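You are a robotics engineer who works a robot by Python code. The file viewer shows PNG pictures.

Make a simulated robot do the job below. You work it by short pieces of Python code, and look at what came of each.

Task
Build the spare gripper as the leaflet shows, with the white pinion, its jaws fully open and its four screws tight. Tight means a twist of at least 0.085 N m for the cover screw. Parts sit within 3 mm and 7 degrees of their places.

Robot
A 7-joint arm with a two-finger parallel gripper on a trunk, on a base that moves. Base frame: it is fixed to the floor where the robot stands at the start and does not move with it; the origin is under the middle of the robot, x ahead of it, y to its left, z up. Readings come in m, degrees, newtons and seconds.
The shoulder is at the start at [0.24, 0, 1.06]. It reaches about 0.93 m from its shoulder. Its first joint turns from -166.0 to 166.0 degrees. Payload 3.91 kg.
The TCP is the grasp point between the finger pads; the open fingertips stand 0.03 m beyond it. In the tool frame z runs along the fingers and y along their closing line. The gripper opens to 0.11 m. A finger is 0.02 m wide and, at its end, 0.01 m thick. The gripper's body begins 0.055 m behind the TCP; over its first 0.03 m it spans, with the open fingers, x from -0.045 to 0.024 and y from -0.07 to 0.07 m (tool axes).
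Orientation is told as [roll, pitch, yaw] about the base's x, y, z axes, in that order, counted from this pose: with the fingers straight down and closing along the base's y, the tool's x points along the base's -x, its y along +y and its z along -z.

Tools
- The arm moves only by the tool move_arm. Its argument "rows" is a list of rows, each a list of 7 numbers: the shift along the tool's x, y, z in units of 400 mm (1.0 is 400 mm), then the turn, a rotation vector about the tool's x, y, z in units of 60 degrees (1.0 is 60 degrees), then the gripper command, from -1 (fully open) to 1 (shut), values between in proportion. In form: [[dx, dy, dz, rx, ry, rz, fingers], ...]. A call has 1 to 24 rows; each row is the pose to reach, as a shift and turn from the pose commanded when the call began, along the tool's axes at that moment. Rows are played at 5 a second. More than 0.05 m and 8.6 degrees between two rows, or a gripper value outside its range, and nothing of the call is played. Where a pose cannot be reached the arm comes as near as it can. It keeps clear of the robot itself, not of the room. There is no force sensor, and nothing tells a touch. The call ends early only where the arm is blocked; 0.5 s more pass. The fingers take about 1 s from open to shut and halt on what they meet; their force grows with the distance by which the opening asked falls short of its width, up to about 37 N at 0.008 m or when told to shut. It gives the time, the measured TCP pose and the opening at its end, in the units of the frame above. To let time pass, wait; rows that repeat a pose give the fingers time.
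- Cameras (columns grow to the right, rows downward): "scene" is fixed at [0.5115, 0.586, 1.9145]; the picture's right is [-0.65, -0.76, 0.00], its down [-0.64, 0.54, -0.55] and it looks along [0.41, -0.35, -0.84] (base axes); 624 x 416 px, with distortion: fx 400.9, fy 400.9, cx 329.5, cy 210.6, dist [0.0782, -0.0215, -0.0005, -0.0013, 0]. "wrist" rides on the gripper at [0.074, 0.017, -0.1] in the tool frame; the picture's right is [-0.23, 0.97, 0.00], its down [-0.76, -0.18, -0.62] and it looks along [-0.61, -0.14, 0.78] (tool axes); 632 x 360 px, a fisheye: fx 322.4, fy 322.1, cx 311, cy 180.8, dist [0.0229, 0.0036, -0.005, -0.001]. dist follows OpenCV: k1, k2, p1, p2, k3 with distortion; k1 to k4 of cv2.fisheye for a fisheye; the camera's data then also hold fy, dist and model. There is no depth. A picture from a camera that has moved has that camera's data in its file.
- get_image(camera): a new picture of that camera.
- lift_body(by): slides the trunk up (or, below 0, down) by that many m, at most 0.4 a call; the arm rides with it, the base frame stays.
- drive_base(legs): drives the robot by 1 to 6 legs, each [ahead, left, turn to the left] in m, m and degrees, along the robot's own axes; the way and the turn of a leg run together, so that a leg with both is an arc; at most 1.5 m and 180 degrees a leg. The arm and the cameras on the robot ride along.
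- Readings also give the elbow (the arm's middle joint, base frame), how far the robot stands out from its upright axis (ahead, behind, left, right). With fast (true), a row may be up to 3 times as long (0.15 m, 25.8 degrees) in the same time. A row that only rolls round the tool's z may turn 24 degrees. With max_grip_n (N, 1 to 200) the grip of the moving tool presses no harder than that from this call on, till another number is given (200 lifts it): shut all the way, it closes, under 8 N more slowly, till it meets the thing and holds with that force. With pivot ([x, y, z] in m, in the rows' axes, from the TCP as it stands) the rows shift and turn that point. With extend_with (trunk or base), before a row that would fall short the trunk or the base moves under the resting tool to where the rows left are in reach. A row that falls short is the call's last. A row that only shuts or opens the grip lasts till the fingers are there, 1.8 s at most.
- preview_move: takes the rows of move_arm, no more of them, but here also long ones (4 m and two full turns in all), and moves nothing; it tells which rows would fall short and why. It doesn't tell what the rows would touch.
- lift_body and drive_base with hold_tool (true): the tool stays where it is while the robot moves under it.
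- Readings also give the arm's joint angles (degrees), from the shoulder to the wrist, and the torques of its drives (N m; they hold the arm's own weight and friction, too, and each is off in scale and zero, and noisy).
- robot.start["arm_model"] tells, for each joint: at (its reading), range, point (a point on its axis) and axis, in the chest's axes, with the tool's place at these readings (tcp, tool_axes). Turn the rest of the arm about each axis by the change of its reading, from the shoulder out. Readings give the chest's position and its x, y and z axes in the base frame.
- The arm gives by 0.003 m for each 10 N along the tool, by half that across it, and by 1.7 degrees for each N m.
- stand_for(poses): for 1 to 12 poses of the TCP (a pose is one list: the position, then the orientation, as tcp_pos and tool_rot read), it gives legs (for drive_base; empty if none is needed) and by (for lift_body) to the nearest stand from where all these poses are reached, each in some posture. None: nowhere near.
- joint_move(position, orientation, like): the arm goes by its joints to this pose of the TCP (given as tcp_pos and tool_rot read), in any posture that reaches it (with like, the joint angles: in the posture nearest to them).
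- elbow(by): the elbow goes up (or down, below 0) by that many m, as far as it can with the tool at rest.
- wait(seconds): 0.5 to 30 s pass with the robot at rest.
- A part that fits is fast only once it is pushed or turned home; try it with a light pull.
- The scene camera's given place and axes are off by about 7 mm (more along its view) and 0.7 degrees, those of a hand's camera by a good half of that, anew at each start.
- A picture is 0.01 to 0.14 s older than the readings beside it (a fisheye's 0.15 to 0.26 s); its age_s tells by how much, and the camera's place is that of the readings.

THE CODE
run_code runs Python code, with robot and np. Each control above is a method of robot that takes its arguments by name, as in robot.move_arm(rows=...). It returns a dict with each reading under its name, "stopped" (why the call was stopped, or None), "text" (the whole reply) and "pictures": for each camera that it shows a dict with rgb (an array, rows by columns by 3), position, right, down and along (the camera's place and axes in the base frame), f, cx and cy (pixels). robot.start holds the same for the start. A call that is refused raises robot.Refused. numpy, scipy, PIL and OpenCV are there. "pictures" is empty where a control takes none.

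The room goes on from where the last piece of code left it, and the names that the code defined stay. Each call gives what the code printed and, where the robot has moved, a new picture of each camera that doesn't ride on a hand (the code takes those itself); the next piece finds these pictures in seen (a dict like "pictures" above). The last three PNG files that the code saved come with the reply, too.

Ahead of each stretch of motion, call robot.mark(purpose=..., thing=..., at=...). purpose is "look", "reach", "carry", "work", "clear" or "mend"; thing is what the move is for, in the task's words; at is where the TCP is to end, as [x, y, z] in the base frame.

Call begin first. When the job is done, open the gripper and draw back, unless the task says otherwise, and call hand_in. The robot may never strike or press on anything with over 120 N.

Request:
begin()

```text
The code runs in /workdir/runs/start0.
clock: 0.0
tcp_pos: [0.5193, -0.1957, 1.2083]
tool_rot: [0.0, 0.0, 0.0]
grip_width: 0.1102
joint angles: [-27.6, 116.2, 50.8, 105.8, 50.3, 115.2, 83.2]
joint torques: [-0.69, 12.17, -6.79, -6.9, -0.14, 0.22, -0.02]
elbow: [0.5298, 0.1182, 1.2407]
trunk travel left (down, up): [-0.575, 0.107]
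robot x, y, heading: [0.0019, 0.0025, 0.1]
stands out: [0.605, 0.34, 0.34, 0.34]
chest position: [0.1394, -0.0002, 1.0581]
chest axes: [[1.0, 0.0, 0.0], [0.0, 1.0, 0.0], [0.0, 0.0, 1.0]]
at 0 s; pictures: scene
```

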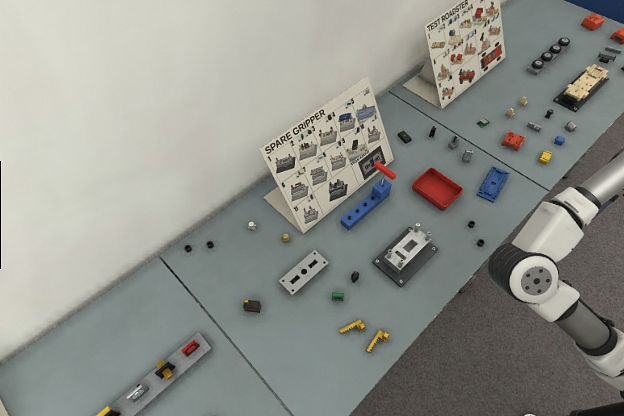

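```python
import cv2, os
from PIL import Image
print(os.getcwd())
print(robot.start.keys())
print(robot.start['arm_model'])
print(robot.start['text'])
s=robot.get_image(camera='scene')
print(s.keys())
p=s['pictures']['scene']
print({k:v for k,v in p.items() if k!='rgb'})
def save(a,name,scale=1,box=None):
    if box is not None:
        a=a[box[1]:box[3],box[0]:box[2]]
    if scale!=1:
        a=cv2.resize(a,None,fx=scale,fy=scale,interpolation=cv2.INTER_CUBIC)
    Image.fromarray(a).save(name)
save(p['rgb'],'s0.png',4,(220,60,530,370))
save(p['rgb'],'s1.png',8,(255,70,405,240))
w=robot.get_image(camera='wrist')['pictures']['wrist']
print({k:v for k,v in w.items() if k!='rgb'})
save(w['rgb'],'w0.png',2)
```

```text
/workdir/runs/start0
dict_keys(['stopped', 'text', 'clock', 'tcp_pos', 'tool_rot', 'grip_width', 'joint angles', 'joint torques', 'elbow', 'trunk travel left (down, up)', 'robot x, y, heading', 'stands out', 'chest position', 'chest axes', 'pictures', 'arm_model'])
{'at': [-27.59, 116.17, 50.81, 105.78, 50.26, 115.16, 83.16], 'range': [[-164.0, 164.0], [-66.0, 124.0], [-147.0, 147.0], [2.0, 147.0], [-164.0, 164.0], [-115.0, 115.0], [-172.0, 172.0]], 'point': [[0.1, 0.0, 0.1], [0.1, 0.0, 0.0], [0.1859, 0.0449, 0.0476], [0.3903, 0.1208, 0.1788], [0.4059, 0.0236, 0.2483], [0.3793, -0.1963, 0.3525], [0.3793, -0.1963, 0.2825]], 'axis': [[0.0, 0.0, -1.0], [0.4631, -0.8863, 0.0], [0.7954, 0.4156, 0.4411], [0.5956, -0.4017, -0.6956], [-0.1086, -0.8983, 0.4258], [0.9928, -0.1199, 0.0003], [0.0002, -0.0007, -1.0]], 'slides': [False, False, False, False, False, False, False], 'tcp': [0.3793, -0.1964, 0.1475], 'tool_axes': [[-1.0, 0.0009, -0.0002], [0.0009, 1.0, -0.0007], [0.0002, -0.0007, -1.0]]}
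clock: 0.0
tcp_pos: [0.5193, -0.1957, 1.2083]
tool_rot: [0.0, 0.0, 0.0]
grip_width: 0.1102
joint angles: [-27.6, 116.2, 50.8, 105.8, 50.3, 115.2, 83.2]
joint torques: [-0.69, 12.17, -6.79, -6.9, -0.14, 0.22, -0.02]
elbow: [0.5298, 0.1182, 1.2407]
trunk travel left (down, up): [-0.575, 0.107]
robot x, y, heading: [0.0019, 0.0025, 0.1]
stands out: [0.605, 0.34, 0.34, 0.34]
chest position: [0.1394, -0.0002, 1.0581]
chest axes: [[1.0, 0.0, 0.0], [0.0, 1.0, 0.0], [0.0, 0.0, 1.0]]
dict_keys(['stopped', 'text', 'taken', 'pictures'])
{'position': array([0.5115, 0.586 , 1.9145]), 'right': array([-0.6483, -0.7614,  0.    ]), 'down': array([-0.6384,  0.5435, -0.545 ]), 'along': array([ 0.415 , -0.3533, -0.8384]), 'f': 400.9, 'cx': 329.5, 'cy': 210.6, 'fy': 400.9, 'dist': array([ 0.0782, -0.0215, -0.0005, -0.0013,  0.    ]), 'model': 'radial', 'age_s': 0.048}
{'position': array([ 0.4456, -0.1783,  1.3065]), 'right': array([ 2.296e-01,  9.733e-01, -6.000e-04]), 'down': array([ 0.7606, -0.1791,  0.6241]), 'along': array([ 0.6072, -0.1437, -0.7814]), 'f': 322.4, 'cx': 311.0, 'cy': 180.8, 'fy': 322.1, 'dist': array([ 0.0229,  0.0036, -0.005 , -0.001 ]), 'model': 'fisheye', 'age_s': 0.19}
at 0 s; pictures: s0.png, s1.png, w0.png
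```

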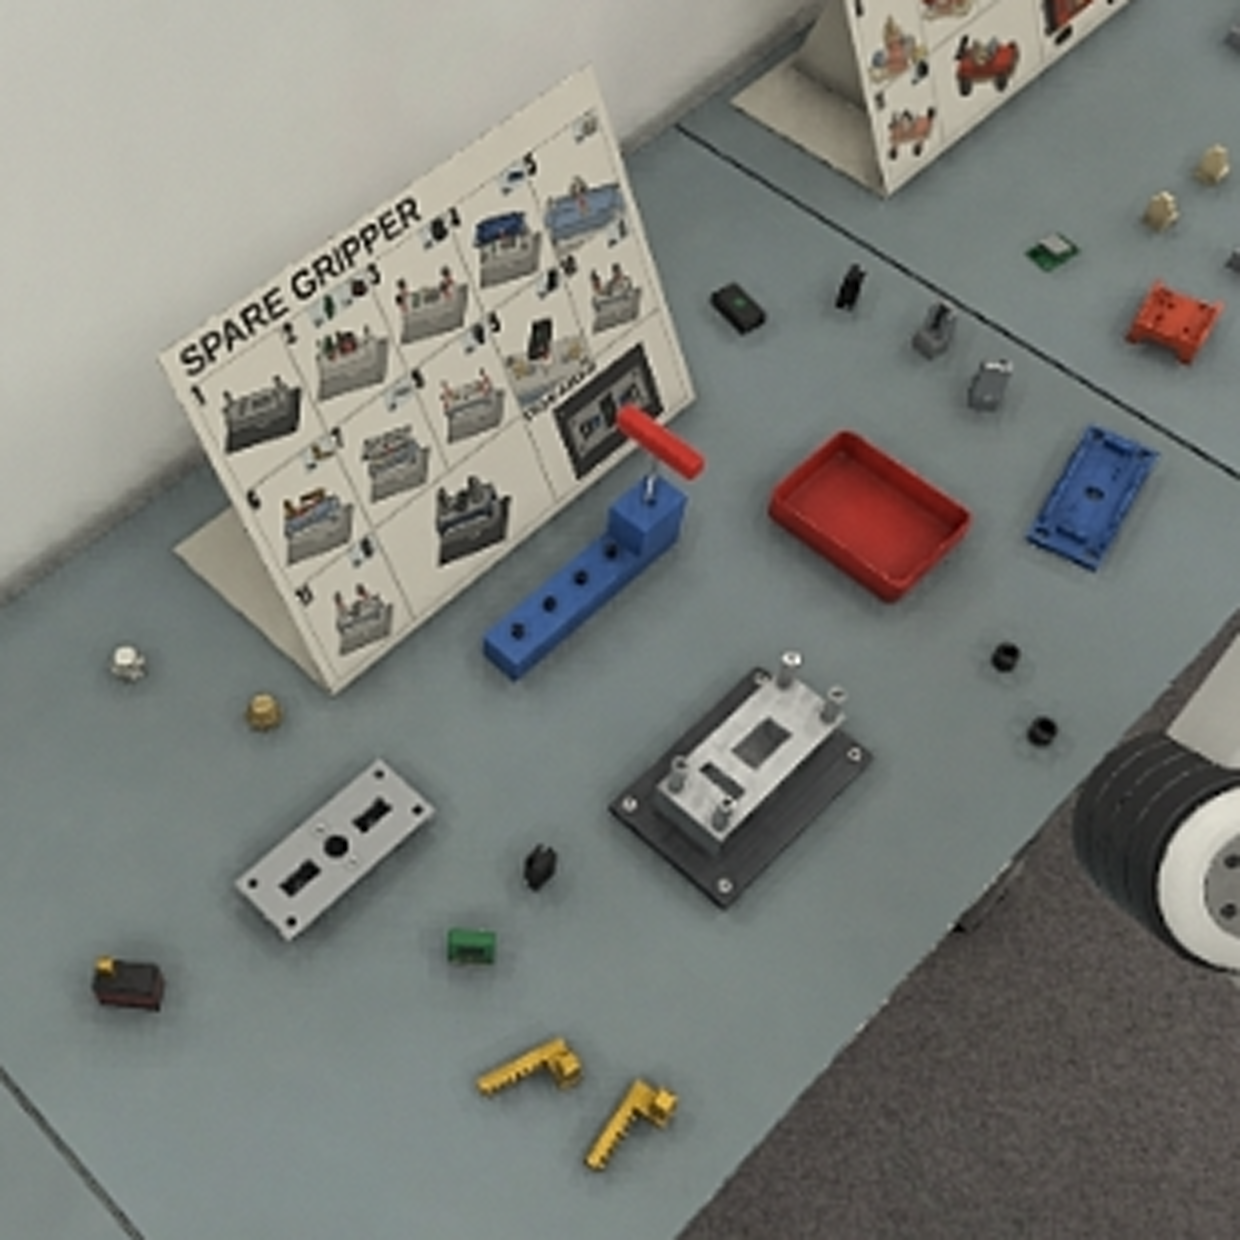

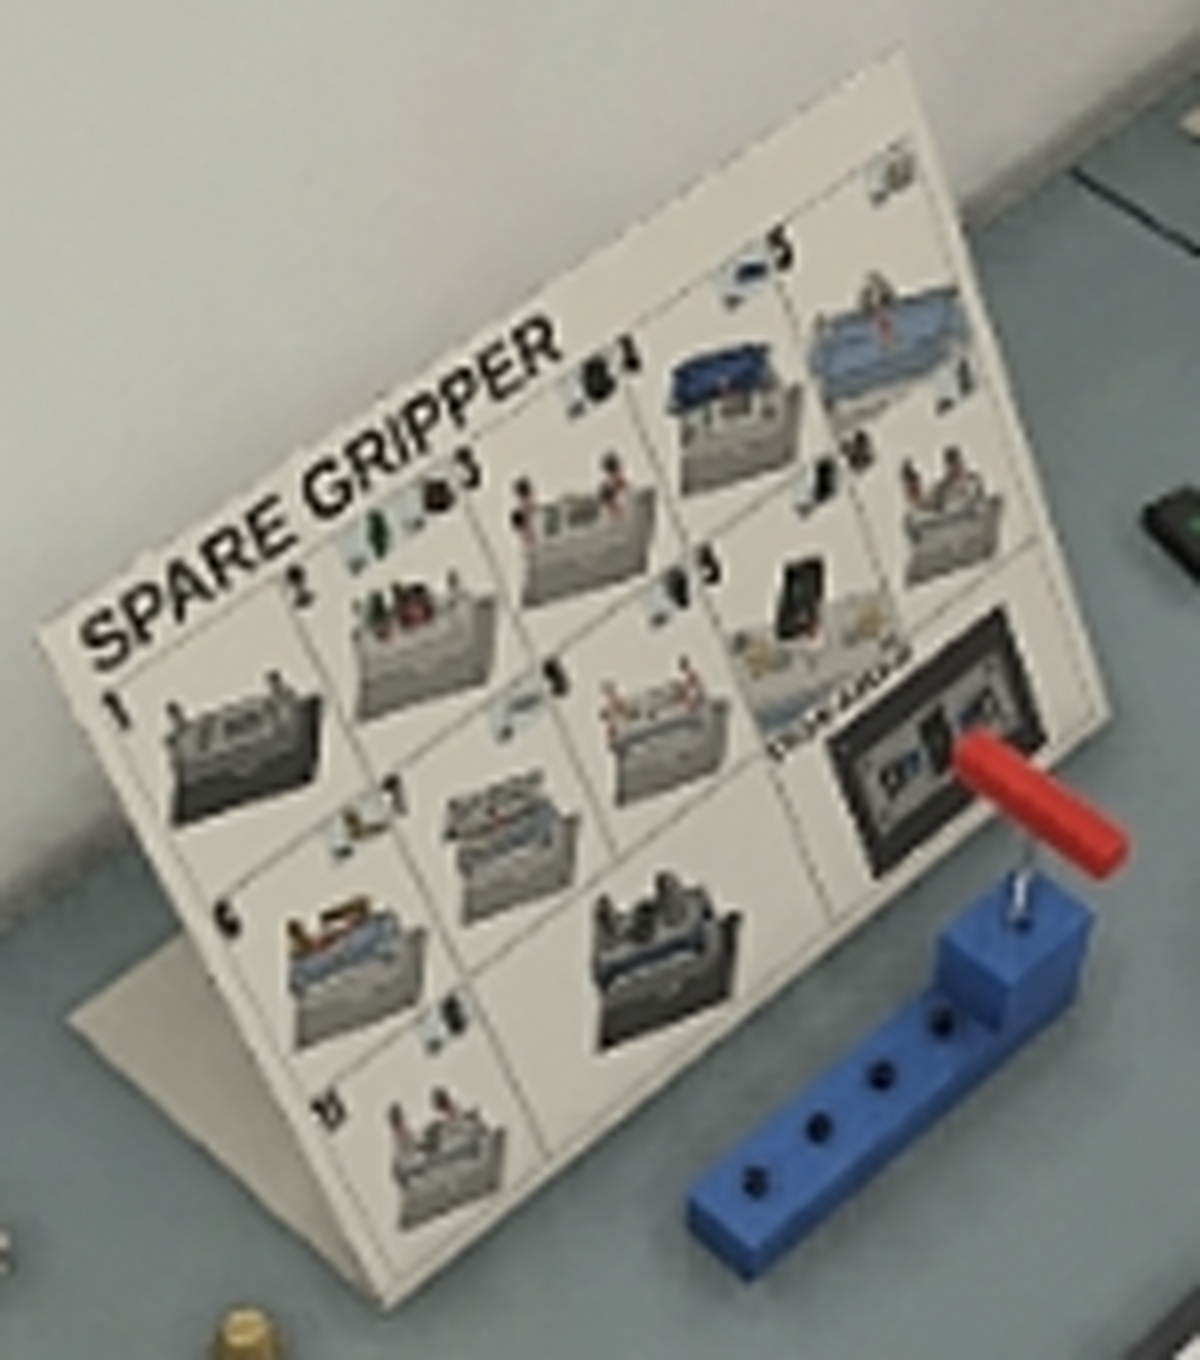

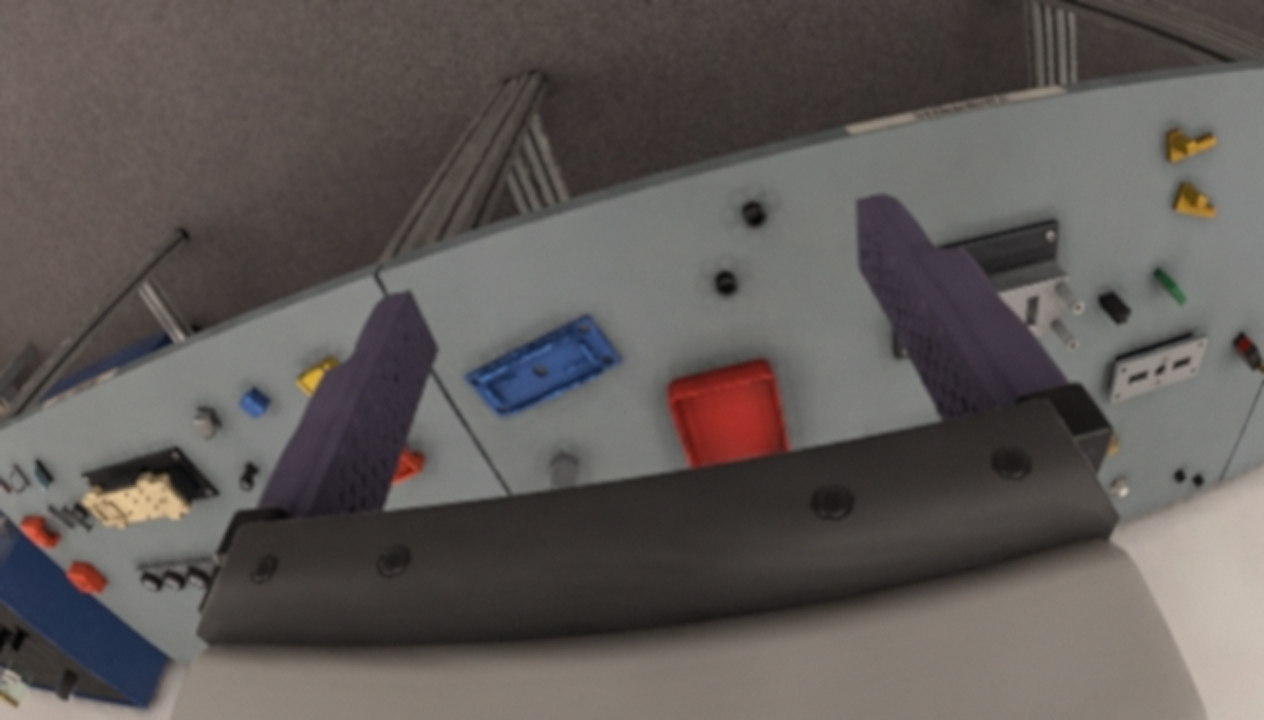

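```python
from scipy.spatial.transform import Rotation as Rot
np.set_printoptions(precision=4,suppress=True,linewidth=160)
R0=np.diag([-1.,1.,-1.])
def rpy2R(rpy): return Rot.from_euler('xyz',rpy,degrees=True).as_matrix()@R0
def R2rpy(R): return Rot.from_matrix(R@R0.T).as_euler('xyz',degrees=True)
def camR(c):
    M=np.array([c['right'],c['down'],c['along']]).T
    U,_,Vt=np.linalg.svd(M); return U@Vt
def Kmat(c): return np.array([[c['f'],0,c['cx']],[0,c['fy'],c['cy']],[0,0,1.]])
def unproj(c,uv):
    uv=np.asarray(uv,float).reshape(-1,2)
    if c['model']=='fisheye':
        x=(uv[:,0]-c['cx'])/c['f']; y=(uv[:,1]-c['cy'])/c['fy']
        td=np.hypot(x,y); t=td.copy(); k=c['dist']
        for _ in range(15):
            t2=t*t
            f=t*(1+k[0]*t2+k[1]*t2**2+k[2]*t2**3+k[3]*t2**4)-td
            t=t-f/(1+3*k[0]*t2+5*k[1]*t2**2+7*k[2]*t2**3+9*k[3]*t2**4)
        s=np.sin(t)/np.maximum(td,1e-12)
        d=np.stack([x*s,y*s,np.cos(t)],1)
    else:
        n=cv2.undistortPoints(uv.reshape(-1,1,2),Kmat(c),np.array(c['dist'])).reshape(-1,2)
        d=np.c_[n,np.ones(len(n))]; d/=np.linalg.norm(d,axis=1)[:,None]
    return d
def ray(c,uv): return unproj(c,uv)@camR(c).T
def projc(c,Pc):
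    if c['model']=='fisheye':
        r=np.hypot(Pc[:,0],Pc[:,1]); t=np.arctan2(r,Pc[:,2]); k=c['dist']; t2=t*t
        td=t*(1+k[0]*t2+k[1]*t2**2+k[2]*t2**3+k[3]*t2**4)
        s=td/np.maximum(r,1e-12)
        return np.stack([c['cx']+c['f']*Pc[:,0]*s,c['cy']+c['fy']*Pc[:,1]*s],1)
    else:
        x=Pc[:,0]/Pc[:,2]; y=Pc[:,1]/Pc[:,2]; k=c['dist']; r2=x*x+y*y
        g=1+k[0]*r2+k[1]*r2**2+k[4]*r2**3
        xd=x*g+2*k[2]*x*y+k[3]*(r2+2*x*x); yd=y*g+k[2]*(r2+2*y*y)+2*k[3]*x*y
        return np.stack([c['cx']+c['f']*xd,c['cy']+c['fy']*yd],1)
def proj(c,P):
    P=np.asarray(P,float).reshape(-1,3)
    return projc(c,(P-c['position'])@camR(c))
def onz(c,uv,z):
    d=ray(c,uv); t=(z-c['position'][2])/d[:,2]
    return (c['position']+d*t[:,None]).squeeze()
def tri(obs):
    A=np.zeros((3,3)); b=np.zeros(3)
    for c,uv in obs:
        d=ray(c,uv)[0]; M=np.eye(3)-np.outer(d,d); A+=M; b+=M@c['position']
    P=np.linalg.solve(A,b)
    return P,[float(np.linalg.norm(proj(c,P)[0]-np.array(uv))) for c,uv in obs]
S0=p; W0=w
def sp(x,y): return (220+(x+.5)/4-.5,60+(y+.5)/4-.5)
for nm,a,b in [('sp1',sp(1042,731),(753/2,213/2)),('sp2',sp(1005,656),(725/2,283/2)),('bluehole',sp(1095,493),(541/2,371/2)),('white',sp(127,662),(1120/2,487/2)),('cover',sp(336,847),(1160/2,370/2)),('basescrew',sp(725,886),(1051/2,236/2))]:
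    print(nm,tri([(S0,a),(W0,b)]))
```

```text
sp1 (array([ 0.6648, -0.127 ,  0.8633]), [2.327206483274301, 4.4141470570965335])
sp2 (array([ 0.7222, -0.1572,  0.8649]), [2.0327152715036765, 3.8197316710396008])
bluehole (array([ 0.7697, -0.3249,  0.8753]), [1.513580810518822, 2.7849532164121107])
white (array([1.1526, 0.3543, 0.8624]), [2.039228704032813, 2.281771985334624])
cover (array([0.9269, 0.3304, 0.8701]), [2.5609870930776943, 3.1672619841705147])
basescrew (array([0.7306, 0.1396, 0.8632]), [2.842808235161793, 4.370181860018697])
at 0 s; pictures: none, as the robot has not moved
```

```python
ims=[robot.get_image(camera='scene')['pictures']['scene']['rgb'].astype(float) for _ in range(12)]
print(np.std(ims,axis=0).mean())
Sav=np.mean(ims,0)
S0['rgb']=Sav.clip(0,255).astype(np.uint8)
ZT=0.855
for nm,uv in dict(sp1=sp(1042,731),sp2=sp(1005,656),blue=sp(1095,493),white=sp(127,662),brass=sp(262,712),cover=sp(336,847),servo=sp(128,985),pcb=sp(470,946),blk=sp(540,866),rack1=sp(535,1065),rack2=sp(630,1120),base=sp(742,785),tray=sp(870,520),f1=sp(988,390),f2=sp(932,335),k=sp(850,288),chip=sp(738,308),bar0=sp(510,660),bar1=sp(650,530),leafL=sp(333,692),leafR=sp(695,398),leafback=sp(175,550),sp3=(188,248),sp4=(210,244),edge1=sp(680,1238),edge2=sp(1238,610),wall=sp(0,600)).items():
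    print(nm,onz(S0,uv,ZT+0.005))
def topview(c,z,x0,x1,y0,y1,res):
    xs=np.arange(x1,x0,-res); ys=np.arange(y1,y0,-res)
    X,Y=np.meshgrid(xs,ys,indexing='ij')
    P=np.stack([X.ravel(),Y.ravel(),np.full(X.size,z)],1)
    uv=proj(c,P).astype(np.float32).reshape(X.shape+(2,))
    return cv2.remap(c['rgb'],uv[...,0],uv[...,1],cv2.INTER_CUBIC)
save(topview(S0,0.86,0.55,1.3,-0.5,0.6,0.0007),'top.png')
```

```text
0.7340000983495052
sp1 [ 0.6593 -0.1248  0.86  ]
sp2 [ 0.7179 -0.1558  0.86  ]
blue [ 0.7701 -0.333   0.86  ]
white [1.1478 0.3576 0.86  ]
brass [1.0461 0.3057 0.86  ]
cover [0.9239 0.3317 0.86  ]
servo [0.936  0.5006 0.86  ]
pcb [0.8064 0.3073 0.86  ]
blk [0.8188 0.2309 0.86  ]
rack1 [0.7173 0.3282 0.86  ]
rack2 [0.6518 0.3052 0.86  ]
base [0.7707 0.0758 0.86  ]
tray [ 0.8694 -0.1756  0.86  ]
f1 [ 0.8961 -0.3541  0.86  ]
f2 [ 0.9678 -0.3667  0.86  ]
k [ 1.0518 -0.3551  0.86  ]
chip [ 1.1    -0.2626  0.86  ]
bar0 [0.9593 0.1337 0.86  ]
bar1 [ 0.9774 -0.034   0.86  ]
leafL [1.0251 0.2545 0.86  ]
leafR [ 1.0516 -0.1601  0.86  ]
leafback [1.2096 0.2693 0.86  ]
sp3 [1.2024 0.5417 0.86  ]
sp4 [1.1725 0.4866 0.86  ]
edge1 [0.5811 0.3313 0.86  ]
edge2 [ 0.6303 -0.323   0.86  ]
wall [1.2585 0.4004 0.86  ]
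at 0 s; pictures: top.png
```

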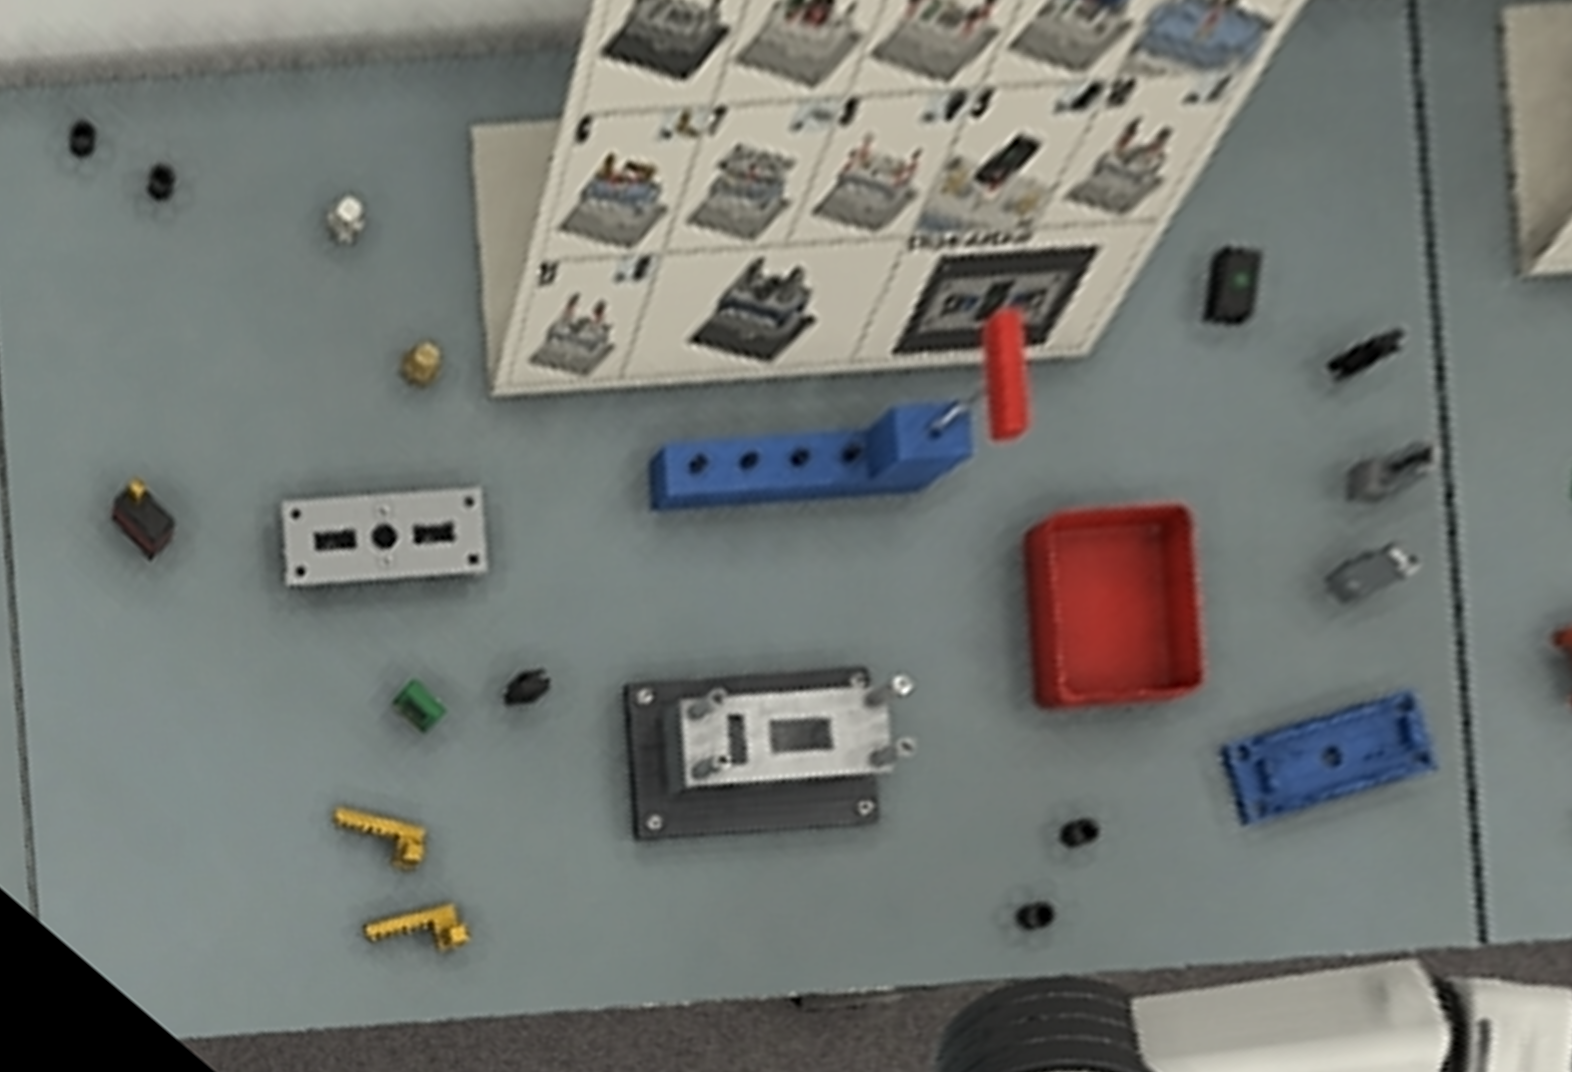

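```python
from scipy.optimize import least_squares
BL=onz(S0,sp(333,692),0.857); BR=onz(S0,sp(695,398),0.857)
ex=(BR-BL)/np.linalg.norm(BR-BL); n0=np.cross([0,0,1.],ex)
print(BL,BR,np.linalg.norm(BR-BL),n0)
def f(x):
    up=np.cos(x[0])*np.array([0,0,1.])+np.sin(x[0])*n0
    return (proj(S0,[BL+up*x[1],BR+up*x[1]])-np.array([sp(160,355),sp(590,65)])).ravel()
r=least_squares(f,[0.3,0.3]); print(r.x,np.degrees(r.x[0]),r.fun)
up=np.cos(r.x[0])*np.array([0,0,1.])+np.sin(r.x[0])*n0
print(BL+up*r.x[1],BR+up*r.x[1])
for ps in ([[0.77,0.08,0.92,0,0,0],[0.94,0.5,0.89,0,0,0],[0.81,0.31,0.89,0,0,0],[0.66,0.3,0.89,0,0,0]],
           [[0.77,0.08,0.92,0,0,0],[1.2,0.54,0.89,0,0,0]],
           [[0.77,0.08,0.92,0,0,0],[1.15,0.36,0.89,0,0,0]],
           [[0.77,0.08,0.92,0,0,0],[1.1,-0.26,0.89,0,0,0],[1.05,-0.355,0.89,0,0,0]],
           [[0.77,0.08,0.92,0,0,0],[1.1,-0.26,0.89,0,0,0],[1.05,-0.355,0.89,0,0,0],[1.2,0.54,0.89,0,0,0]]):
    print(robot.stand_for(poses=ps)['text'])
```

```text
[1.0266 0.2536 0.857 ] [ 1.0531 -0.1623  0.857 ] 0.4167066938321107 [ 0.998   0.0637 -0.    ]
[0.5287 0.2972] 30.294061638709426 [-0.3913  0.2287  0.2608 -0.1058]
[1.1762 0.2631 1.1136] [ 1.2027 -0.1527  1.1136]
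legs: [[0.15, 0.3, 0.0]]
by: 0.0
legs: [[0.375, 0.225, 0.0], [0.0, 0.0, 30.0]]
by: 0.0
legs: [[0.375, 0.225, 0.0], [0.0, 0.0, 15.0]]
by: -0.1
legs: [[0.3, -0.15, 0.0]]
by: 0.0
legs: None
by: None
at 0 s; pictures: scene
```

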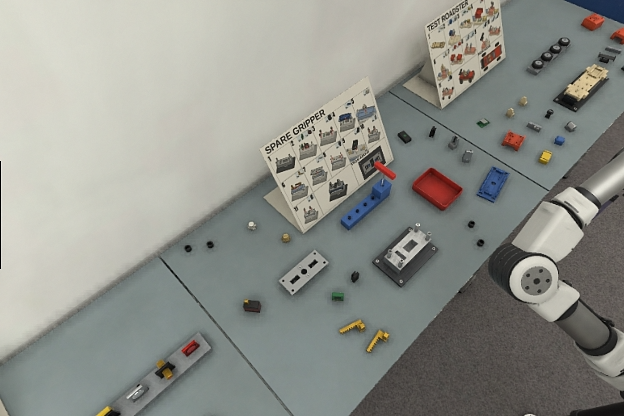

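```python
AM=robot.start['arm_model']
q0=np.array(AM['at']); JP=np.array(AM['point']); JA=np.array(AM['axis']); JA/=np.linalg.norm(JA,axis=1)[:,None]
JR=np.array(AM['range'])
def fk(q,allp=False):
    R=np.eye(3); t=np.zeros(3); pts=[]
    for i in range(7):
        pts.append(R@JP[i]+t)
        Ri=Rot.from_rotvec(JA[i]*np.radians(q[i]-q0[i])).as_matrix()
        t=t+R@(JP[i]-Ri@JP[i]); R=R@Ri
    P=R@np.array(AM['tcp'])+t; Rt=R@np.array(AM['tool_axes']).T
    return (P,Rt,np.array(pts)) if allp else (P,Rt)
print(np.linalg.norm(np.diff(JP,axis=0),axis=1), np.linalg.norm(JP[3]-JP[1]), np.linalg.norm(JP[5]-JP[3]))
print('leg1',onz(W0,(525/2,78/2),0.0), 'leg2', onz(W0,(1050/2,5/2),0.0),'far leg',onz(W0,(183/2,235/2),0.0))
print('edge',onz(W0,[(380/2,272/2),(850/2,133/2),(1260/2,68/2)],0.857))
print(proj(S0,[[0.24,0,1.06],[0.44,0.2,1.06],[0.54,0.2,0.3],[0.6,0.55,0.0]]))
save(W0['rgb'],'w0.png',4,(150,0,632,150))
```

```text
[0.1    0.108  0.2545 0.1205 0.2448 0.07  ] 0.3617128280832738 0.3617251719192348
leg1 [ 0.7018 -0.4408  0.    ] leg2 [0.7129 0.7072 0.    ] far leg [ 0.7886 -1.4334  0.    ]
edge [[ 0.6543 -0.4369  0.857 ]
 [ 0.6226 -0.0469  0.857 ]
 [ 0.592   0.3921  0.857 ]]
[[650.2717 375.9023]
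 [498.4429 360.4096]
 [404.0403 387.2624]
 [321.8917 450.4749]]
at 0 s; pictures: w0.png
```

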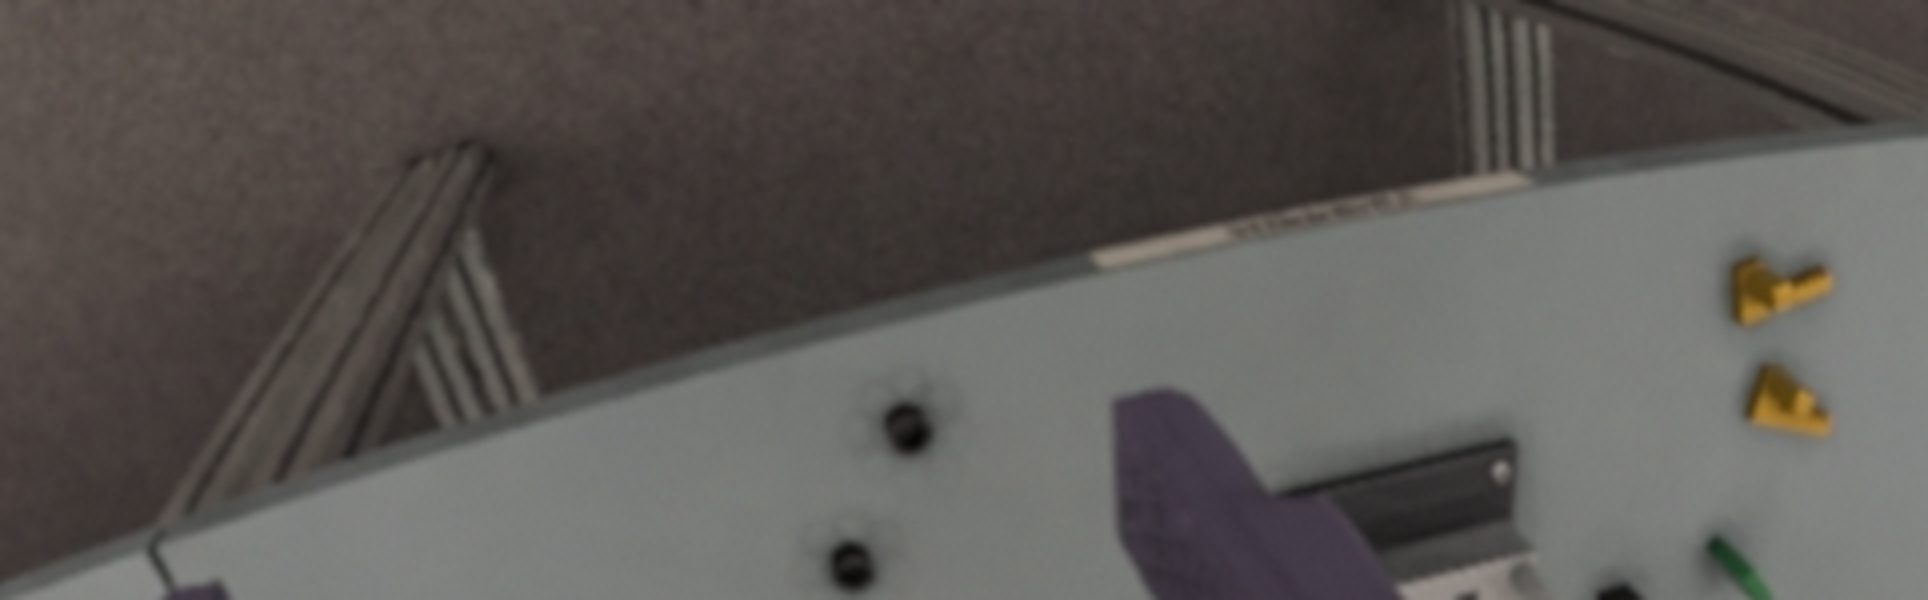

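```python
from scipy.spatial.transform import Slerp
class St: pass
G=St(); G.log=[]; G.pics={}
def upd(r,sync=False):
    G.r=r; G.mp=np.array(r['tcp_pos']); G.mR=rpy2R(r['tool_rot']); G.q=np.array(r['joint angles'])
    if sync: G.p=G.mp.copy(); G.R=G.mR.copy()
    G.log.append((G.p.copy(),G.R.copy(),G.mp.copy(),G.mR.copy(),G.q.copy(),np.array(r['joint torques']),r['grip_width']))
def rep():
    r=G.r
    print('t',r['clock'],'tcp',G.mp,'rot',r['tool_rot'],'w',r['grip_width'],'| err mm',np.round((G.mp-G.p)*1000,1),'deg',np.round(Rot.from_matrix(G.mR@G.R.T).as_rotvec(degrees=True),2),'stop',r['stopped'])
    print('   q',G.q,'tq',r['joint torques'],'elbow',r['elbow'],'chest',r['chest position'])
upd(robot.start,True); G.g=-1.0
def w2g(w): return float(np.clip(1-2*w/0.11,-1,1))
def rowsfor(poses,p0=None,Ra=None):
    p0=G.p if p0 is None else p0; Ra=G.R if Ra is None else Ra
    return [list(map(float,np.r_[Ra.T@(p-p0)/0.4,Rot.from_matrix(Ra.T@R).as_rotvec(degrees=True)/60,g])) for p,R,g in poses]
def path(wps,v=0.04,wv=7.5,blend=0.03,ease=True):
    # wps: list of (pos, R or None, grip or None); returns row poses on a rounded path
    P=[G.p];Rs=[G.R];Gs=[G.g]
    for w in wps:
        P.append(np.array(w[0],float)); Rs.append(w[1] if len(w)>1 and w[1] is not None else Rs[-1]); Gs.append(w[2] if len(w)>2 and w[2] is not None else Gs[-1])
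    L=[]
    for i in range(len(P)-1):
        rv=Rot.from_matrix(Rs[i].T@Rs[i+1]).as_rotvec(degrees=True)
        L.append(max(np.linalg.norm(P[i+1]-P[i])/v,np.linalg.norm(rv)/wv,1e-3))
    S=np.r_[0,np.cumsum(L)]; sl=Slerp(S,Rot.from_matrix(Rs)); P=np.array(P)
    T=S[-1]; a=min(2.0,T) if ease else 0
    n=max(1,int(np.ceil(T+a))); out=[]
    for k in range(1,n+1):
        t=k/n*(T+a)
        if not ease: s=t
        elif t<a: s=t*t/(2*a)
        elif t>T: s=T-(T+a-t)**2/(2*a)
        else: s=t-a/2
        s=min(max(s,0),T)
        h=min(blend/v,s,T-s); ss=np.linspace(s-h,s+h,9)
        p=np.array([np.interp(ss,S,P[:,j]).mean() for j in range(3)])
        out.append((p,sl([s]).as_matrix()[0],float(np.interp(s,S,Gs))))
    return out
def play(poses,quiet=False,**kw):
    for i in range(0,len(poses),24):
        ch=poses[i:i+24]
        r=robot.move_arm(rows=rowsfor(ch),**kw)
        G.p,G.R,G.g=ch[-1][0].copy(),ch[-1][1].copy(),ch[-1][2]
        upd(r)
        if r['stopped']:
            print('STOPPED',r['text']); rep(); upd(r,True); raise RuntimeError('stopped')
    if not quiet: rep()
    return r
def go(wps,v=0.04,wv=7.5,blend=0.03,ease=True,quiet=False,**kw): return play(path(wps,v,wv,blend,ease),quiet,**kw)
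def prev(wps):
    ps=[];R=G.R
    for w in wps:
        R=w[1] if len(w)>1 and w[1] is not None else R
        ps.append((np.array(w[0],float),R,G.g))
    print(robot.preview_move(rows=rowsfor(ps))['text'])
def shot(name,n=4,cam='wrist'):
    cs=[robot.get_image(camera=cam)['pictures'][cam] for _ in range(n)]
    c=dict(cs[-1]); c['f32']=np.mean([x['rgb'].astype(np.float32) for x in cs],0); c['rgb']=c['f32'].round().clip(0,255).astype(np.uint8)
    c['tp']=G.mp.copy(); c['tR']=G.mR.copy(); c['cp']=G.p.copy(); c['cR']=G.R.copy(); c['w']=G.r['grip_width']; c['q']=G.q.copy()
    G.pics[name]=c; return c
W0=shot('w0',8)
print(G.mR.T@(W0['position']-G.mp)); print(G.mR.T@camR(W0))
robot.mark(purpose='look',thing='leaflet',at=[1.0,0.05,1.12])
r=robot.drive_base(legs=[[0.2,0.2,0]]); print(r['text']); upd(r,True)
```

```text
[ 0.0737  0.0174 -0.0982]
[[-0.2296 -0.7606 -0.6073]
 [ 0.9733 -0.1791 -0.1437]
 [ 0.0006 -0.624   0.7814]]
clock: 2.5
tcp_pos: [0.7174, 0.0008, 1.2074]
tool_rot: [0.0, 0.0, 0.0]
grip_width: 0.1102
joint angles: [-27.6, 116.2, 50.8, 105.8, 50.3, 115.2, 83.2]
joint torques: [-0.69, 12.22, -6.83, -6.88, -0.14, 0.21, 0.03]
elbow: [0.7274, 0.3163, 1.2382]
trunk travel left (down, up): [-0.575, 0.107]
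robot x, y, heading: [0.1982, 0.1961, 0.3]
stands out: [0.605, 0.34, 0.34, 0.34]
chest position: [0.3378, 0.1971, 1.0594]
chest axes: [[1.0, 0.0002, -0.0001], [-0.0002, 1.0, -0.0002], [0.0001, 0.0002, 1.0]]
at 2 s; pictures: scene
```

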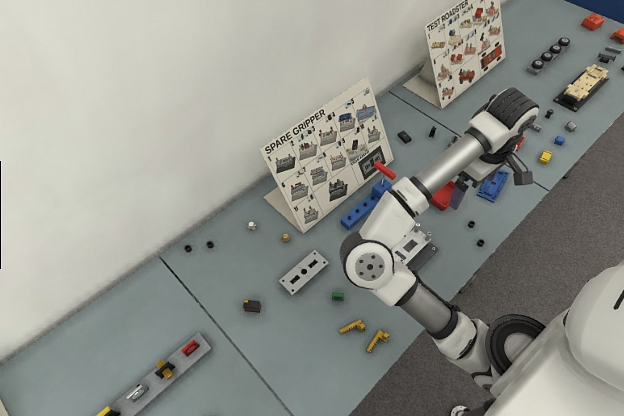

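```python
W1=shot('w1',8); save(W1['rgb'],'w.png',2)
print(G.mR.T@(W1['position']-G.mp)); print(G.mR.T@camR(W1))
CT=G.mR.T@(W1['position']-G.mp); CR=G.mR.T@camR(W1)
def simcam(p,R):
    c=dict(W1); c['position']=p+R@CT; M=R@CR; c['right'],c['down'],c['along']=M.T; return c
def lookpose(target,d,dist,px=(320,112),rightdir=None):
    # tool pose so that pixel px looks along d at target from dist; picture's right along rightdir
    d=np.array(d,float); d/=np.linalg.norm(d)
    a=CR@unproj(W1,px)[0]; b=CR[:,0]-a*(a@CR[:,0]); b/=np.linalg.norm(b)
    rr=np.array(rightdir,float); rr-=d*(d@rr); rr/=np.linalg.norm(rr)
    R=np.array([d,rr,np.cross(d,rr)]).T@np.array([a,b,np.cross(a,b)])
    return np.array(target)-d*dist-R@CT,R
LO=BL.copy(); LX=ex.copy(); LY=up.copy(); LN=np.cross(LX,LY); print(LN)
def Lp(u,v): return LO+LX*u+LY*v
pL,RL=lookpose(Lp(0.21,0.175),-LN,0.26,rightdir=-LX)
print(pL,R2rpy(RL)); print(proj(simcam(pL,RL),[Lp(0,0),Lp(.42,0),Lp(0,.297),Lp(.42,.297)]))
prev([(pL,RL)])
```

```text
[ 0.0742  0.0186 -0.1006]
[[-0.2268 -0.7611 -0.6077]
 [ 0.9739 -0.1772 -0.1415]
 [ 0.0001 -0.624   0.7815]]
[-0.8617 -0.055   0.5044]
[1.0232 0.0382 1.0973] [ -9.3916 -32.1441  18.34  ]
[[534.032  -49.9616]
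 [105.5405 -49.3611]
 [526.6976 245.7263]
 [112.2736 242.4529]]
every row is in reach
at 2 s; pictures: scene, w.png
```

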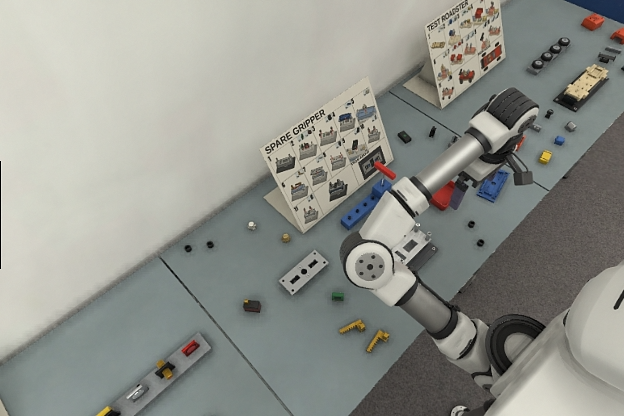

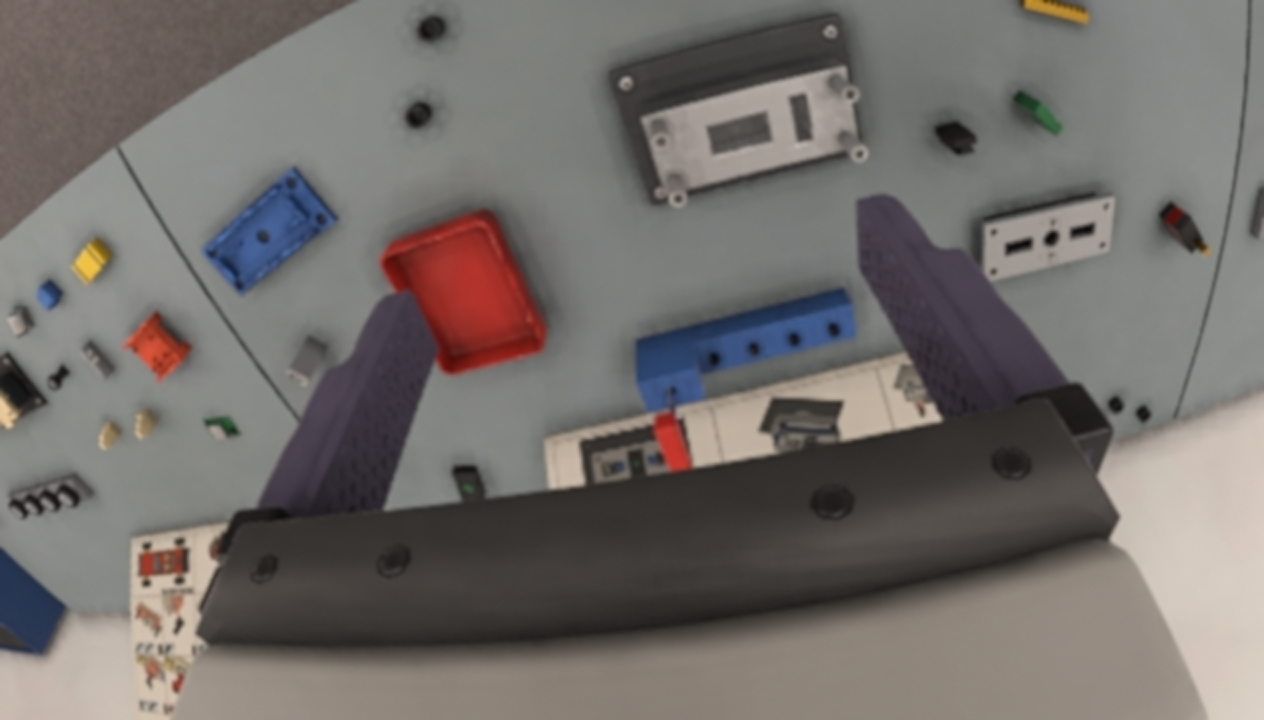

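```python
def handpts(p,R,w=0.11):
    T=[[x,s*(w/2+d),0.03] for x in(-.01,.01) for s in(-1,1) for d in(0,.01)]+[[x,y,z] for x in(-.045,.024) for y in(-.07,.07) for z in(-.055,-.085)]+[[.1,.04,-.1],[.1,-.02,-.1],[-.06,0,-.2]]
    return p+np.array(T)@R.T
pL,RL=lookpose(Lp(0.29,0.185),-LN,0.225,rightdir=-LX)
print(pL,R2rpy(RL),((handpts(pL,RL)-LO)@LN).min(),handpts(pL,RL)[:,2].min())
robot.mark(purpose='look',thing='leaflet',at=list(pL))
go([(pL,RL)])
def leafview(c,u0=0,u1=.42,v0=0,v1=.297,res=0.0003):
    U,V=np.meshgrid(np.arange(u0,u1,res),np.arange(v1,v0,-res))
    P=LO+U.reshape(-1,1)*LX+V.reshape(-1,1)*LY
    uv=proj(c,P).astype(np.float32).reshape(U.shape+(2,))
    return cv2.remap(c['f32'],uv[...,0],uv[...,1],cv2.INTER_LANCZOS4).clip(0,255).astype(np.uint8)
robot.wait(seconds=0.5) if False else None
L1=shot('L1',10); save(L1['rgb'][::-1,::-1].copy(),'w.png',2); save(leafview(L1),'l.png')
print(G.R.T@(L1['position']-G.p),G.mR.T@(L1['position']-G.mp))
```

```text
[ 1.0635 -0.0394  1.0882] [ -9.3916 -32.1441  18.34  ] 0.06492356889761804 1.0488846686387605
t 5.4 tcp [ 1.0633 -0.0398  1.0903] rot [-9.4, -32.0, 18.1] w 0.1102 | err mm [-0.2 -0.4  2.1] deg [-0.05  0.13 -0.24] stop None
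   q [-17.1 108.1  80.9  79.3 103.7  87.6 101.7] tq [-1.2, 18.69, -8.86, -4.46, 0.52, -0.17, -0.04] elbow [0.7767, 0.263, 1.1766] chest [0.338, 0.1973, 1.0594]
[ 0.0735  0.0197 -0.1014] [ 0.0747  0.0199 -0.0994]
at 5 s; pictures: scene, w.png, l.png
```

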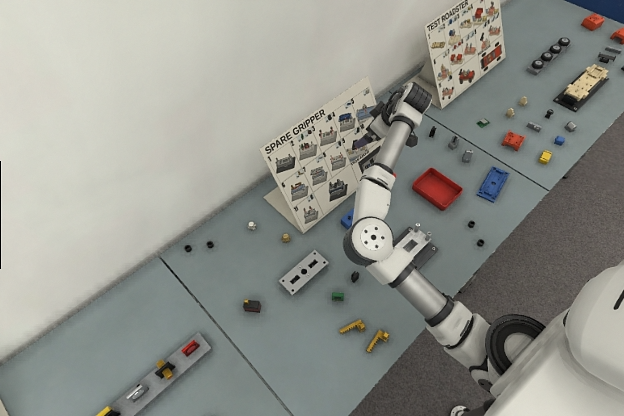

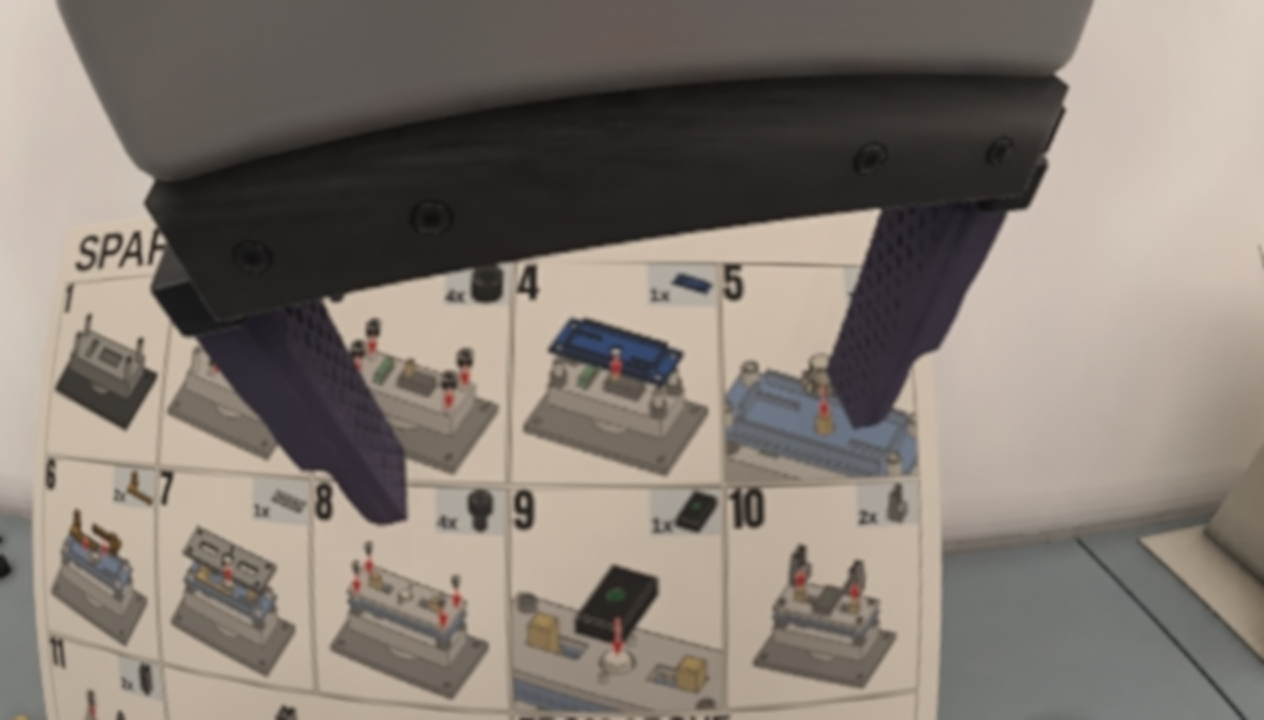

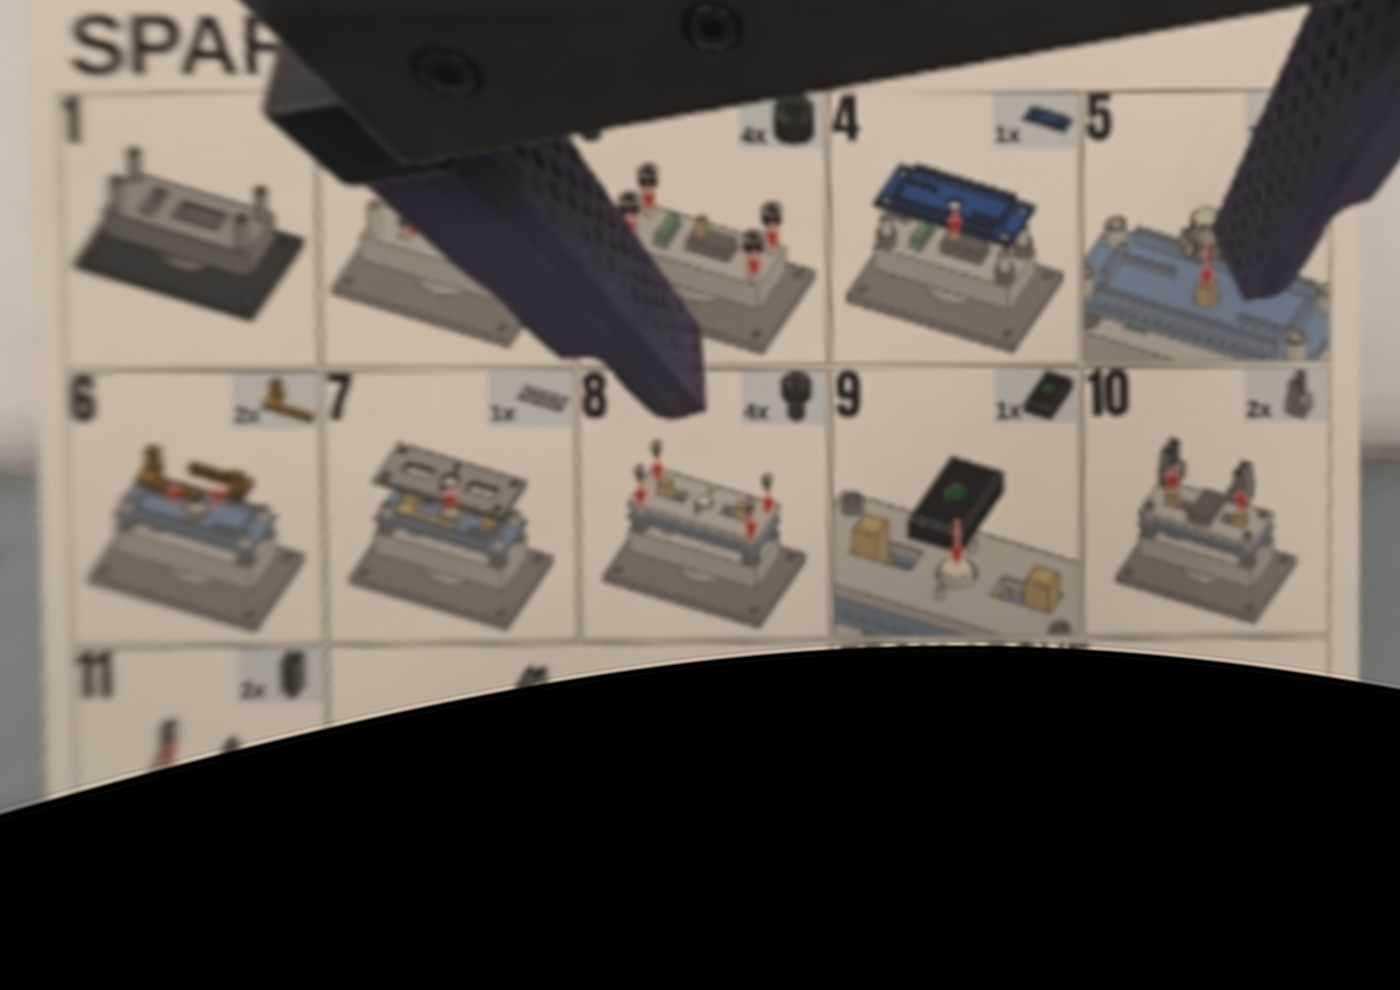

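```python
def sharp(a,sig=0.9,k=0.004):
    a=a.astype(np.float32); pad=16
    b=cv2.copyMakeBorder(a,pad,pad,pad,pad,cv2.BORDER_REFLECT)
    fy=np.fft.fftfreq(b.shape[0])[:,None]; fx=np.fft.fftfreq(b.shape[1])[None,:]
    H=np.exp(-2*np.pi**2*sig**2*(fx**2+fy**2)); Wf=H/(H*H+k)*(1+k)
    o=np.stack([np.fft.ifft2(np.fft.fft2(b[...,i])*Wf).real for i in range(3)],-1)
    return o[pad:-pad,pad:-pad].astype(np.float32)
def gam(a,g=0.8,gain=1.1): return (255*((a*gain).clip(0,255)/255)**g).astype(np.uint8)
def leafv(c,u0,u1,v0,v1,res,sig=0.9):
    d=dict(c); d['f32']=sharp(c['f32'],sig,0.01); return gam(leafview(d,u0,u1,v0,v1,res).astype(float))
save(leafv(L1,0.245,0.41,0.10,0.275,0.00013),'l1.png')
pL,RL=lookpose(Lp(0.10,0.195),-LN,0.205,rightdir=-LX)
print(pL,R2rpy(RL),((handpts(pL,RL)-LO)@LN).min(),handpts(pL,RL)[:,2].min())
robot.mark(purpose='look',thing='leaflet',at=list(pL))
go([(pL,RL)])
L2=shot('L2',16); save(leafv(L2,0,0.42,0.09,0.29,0.00025),'l2.png'); save(leafv(L2,0.01,0.2,0.1,0.275,0.00013),'l3.png')
print(G.R.T@(L2['position']-G.p),G.mR.T@(L2['position']-G.mp))
```

```text
[1.0736 0.1517 1.0868] [ -9.3916 -32.1441  18.34  ] 0.04492356889761781 1.0474303843033597
t 7.4 tcp [1.0731 0.1521 1.089 ] rot [-9.4, -32.0, 18.1] w 0.1102 | err mm [-0.5  0.4  2.2] deg [-0.05  0.13 -0.24] stop None
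   q [-41.5 104.   74.4  89.7 101.6  84.3 114.7] tq [-0.46, 17.27, -8.98, -4.34, 0.44, -0.17, -0.03] elbow [0.7225, 0.399, 1.1578] chest [0.3381, 0.1976, 1.0616]
[ 0.0725  0.0189 -0.1022] [ 0.0737  0.0182 -0.0999]
at 7 s; pictures: scene, l1.png, l2.png, l3.png
```

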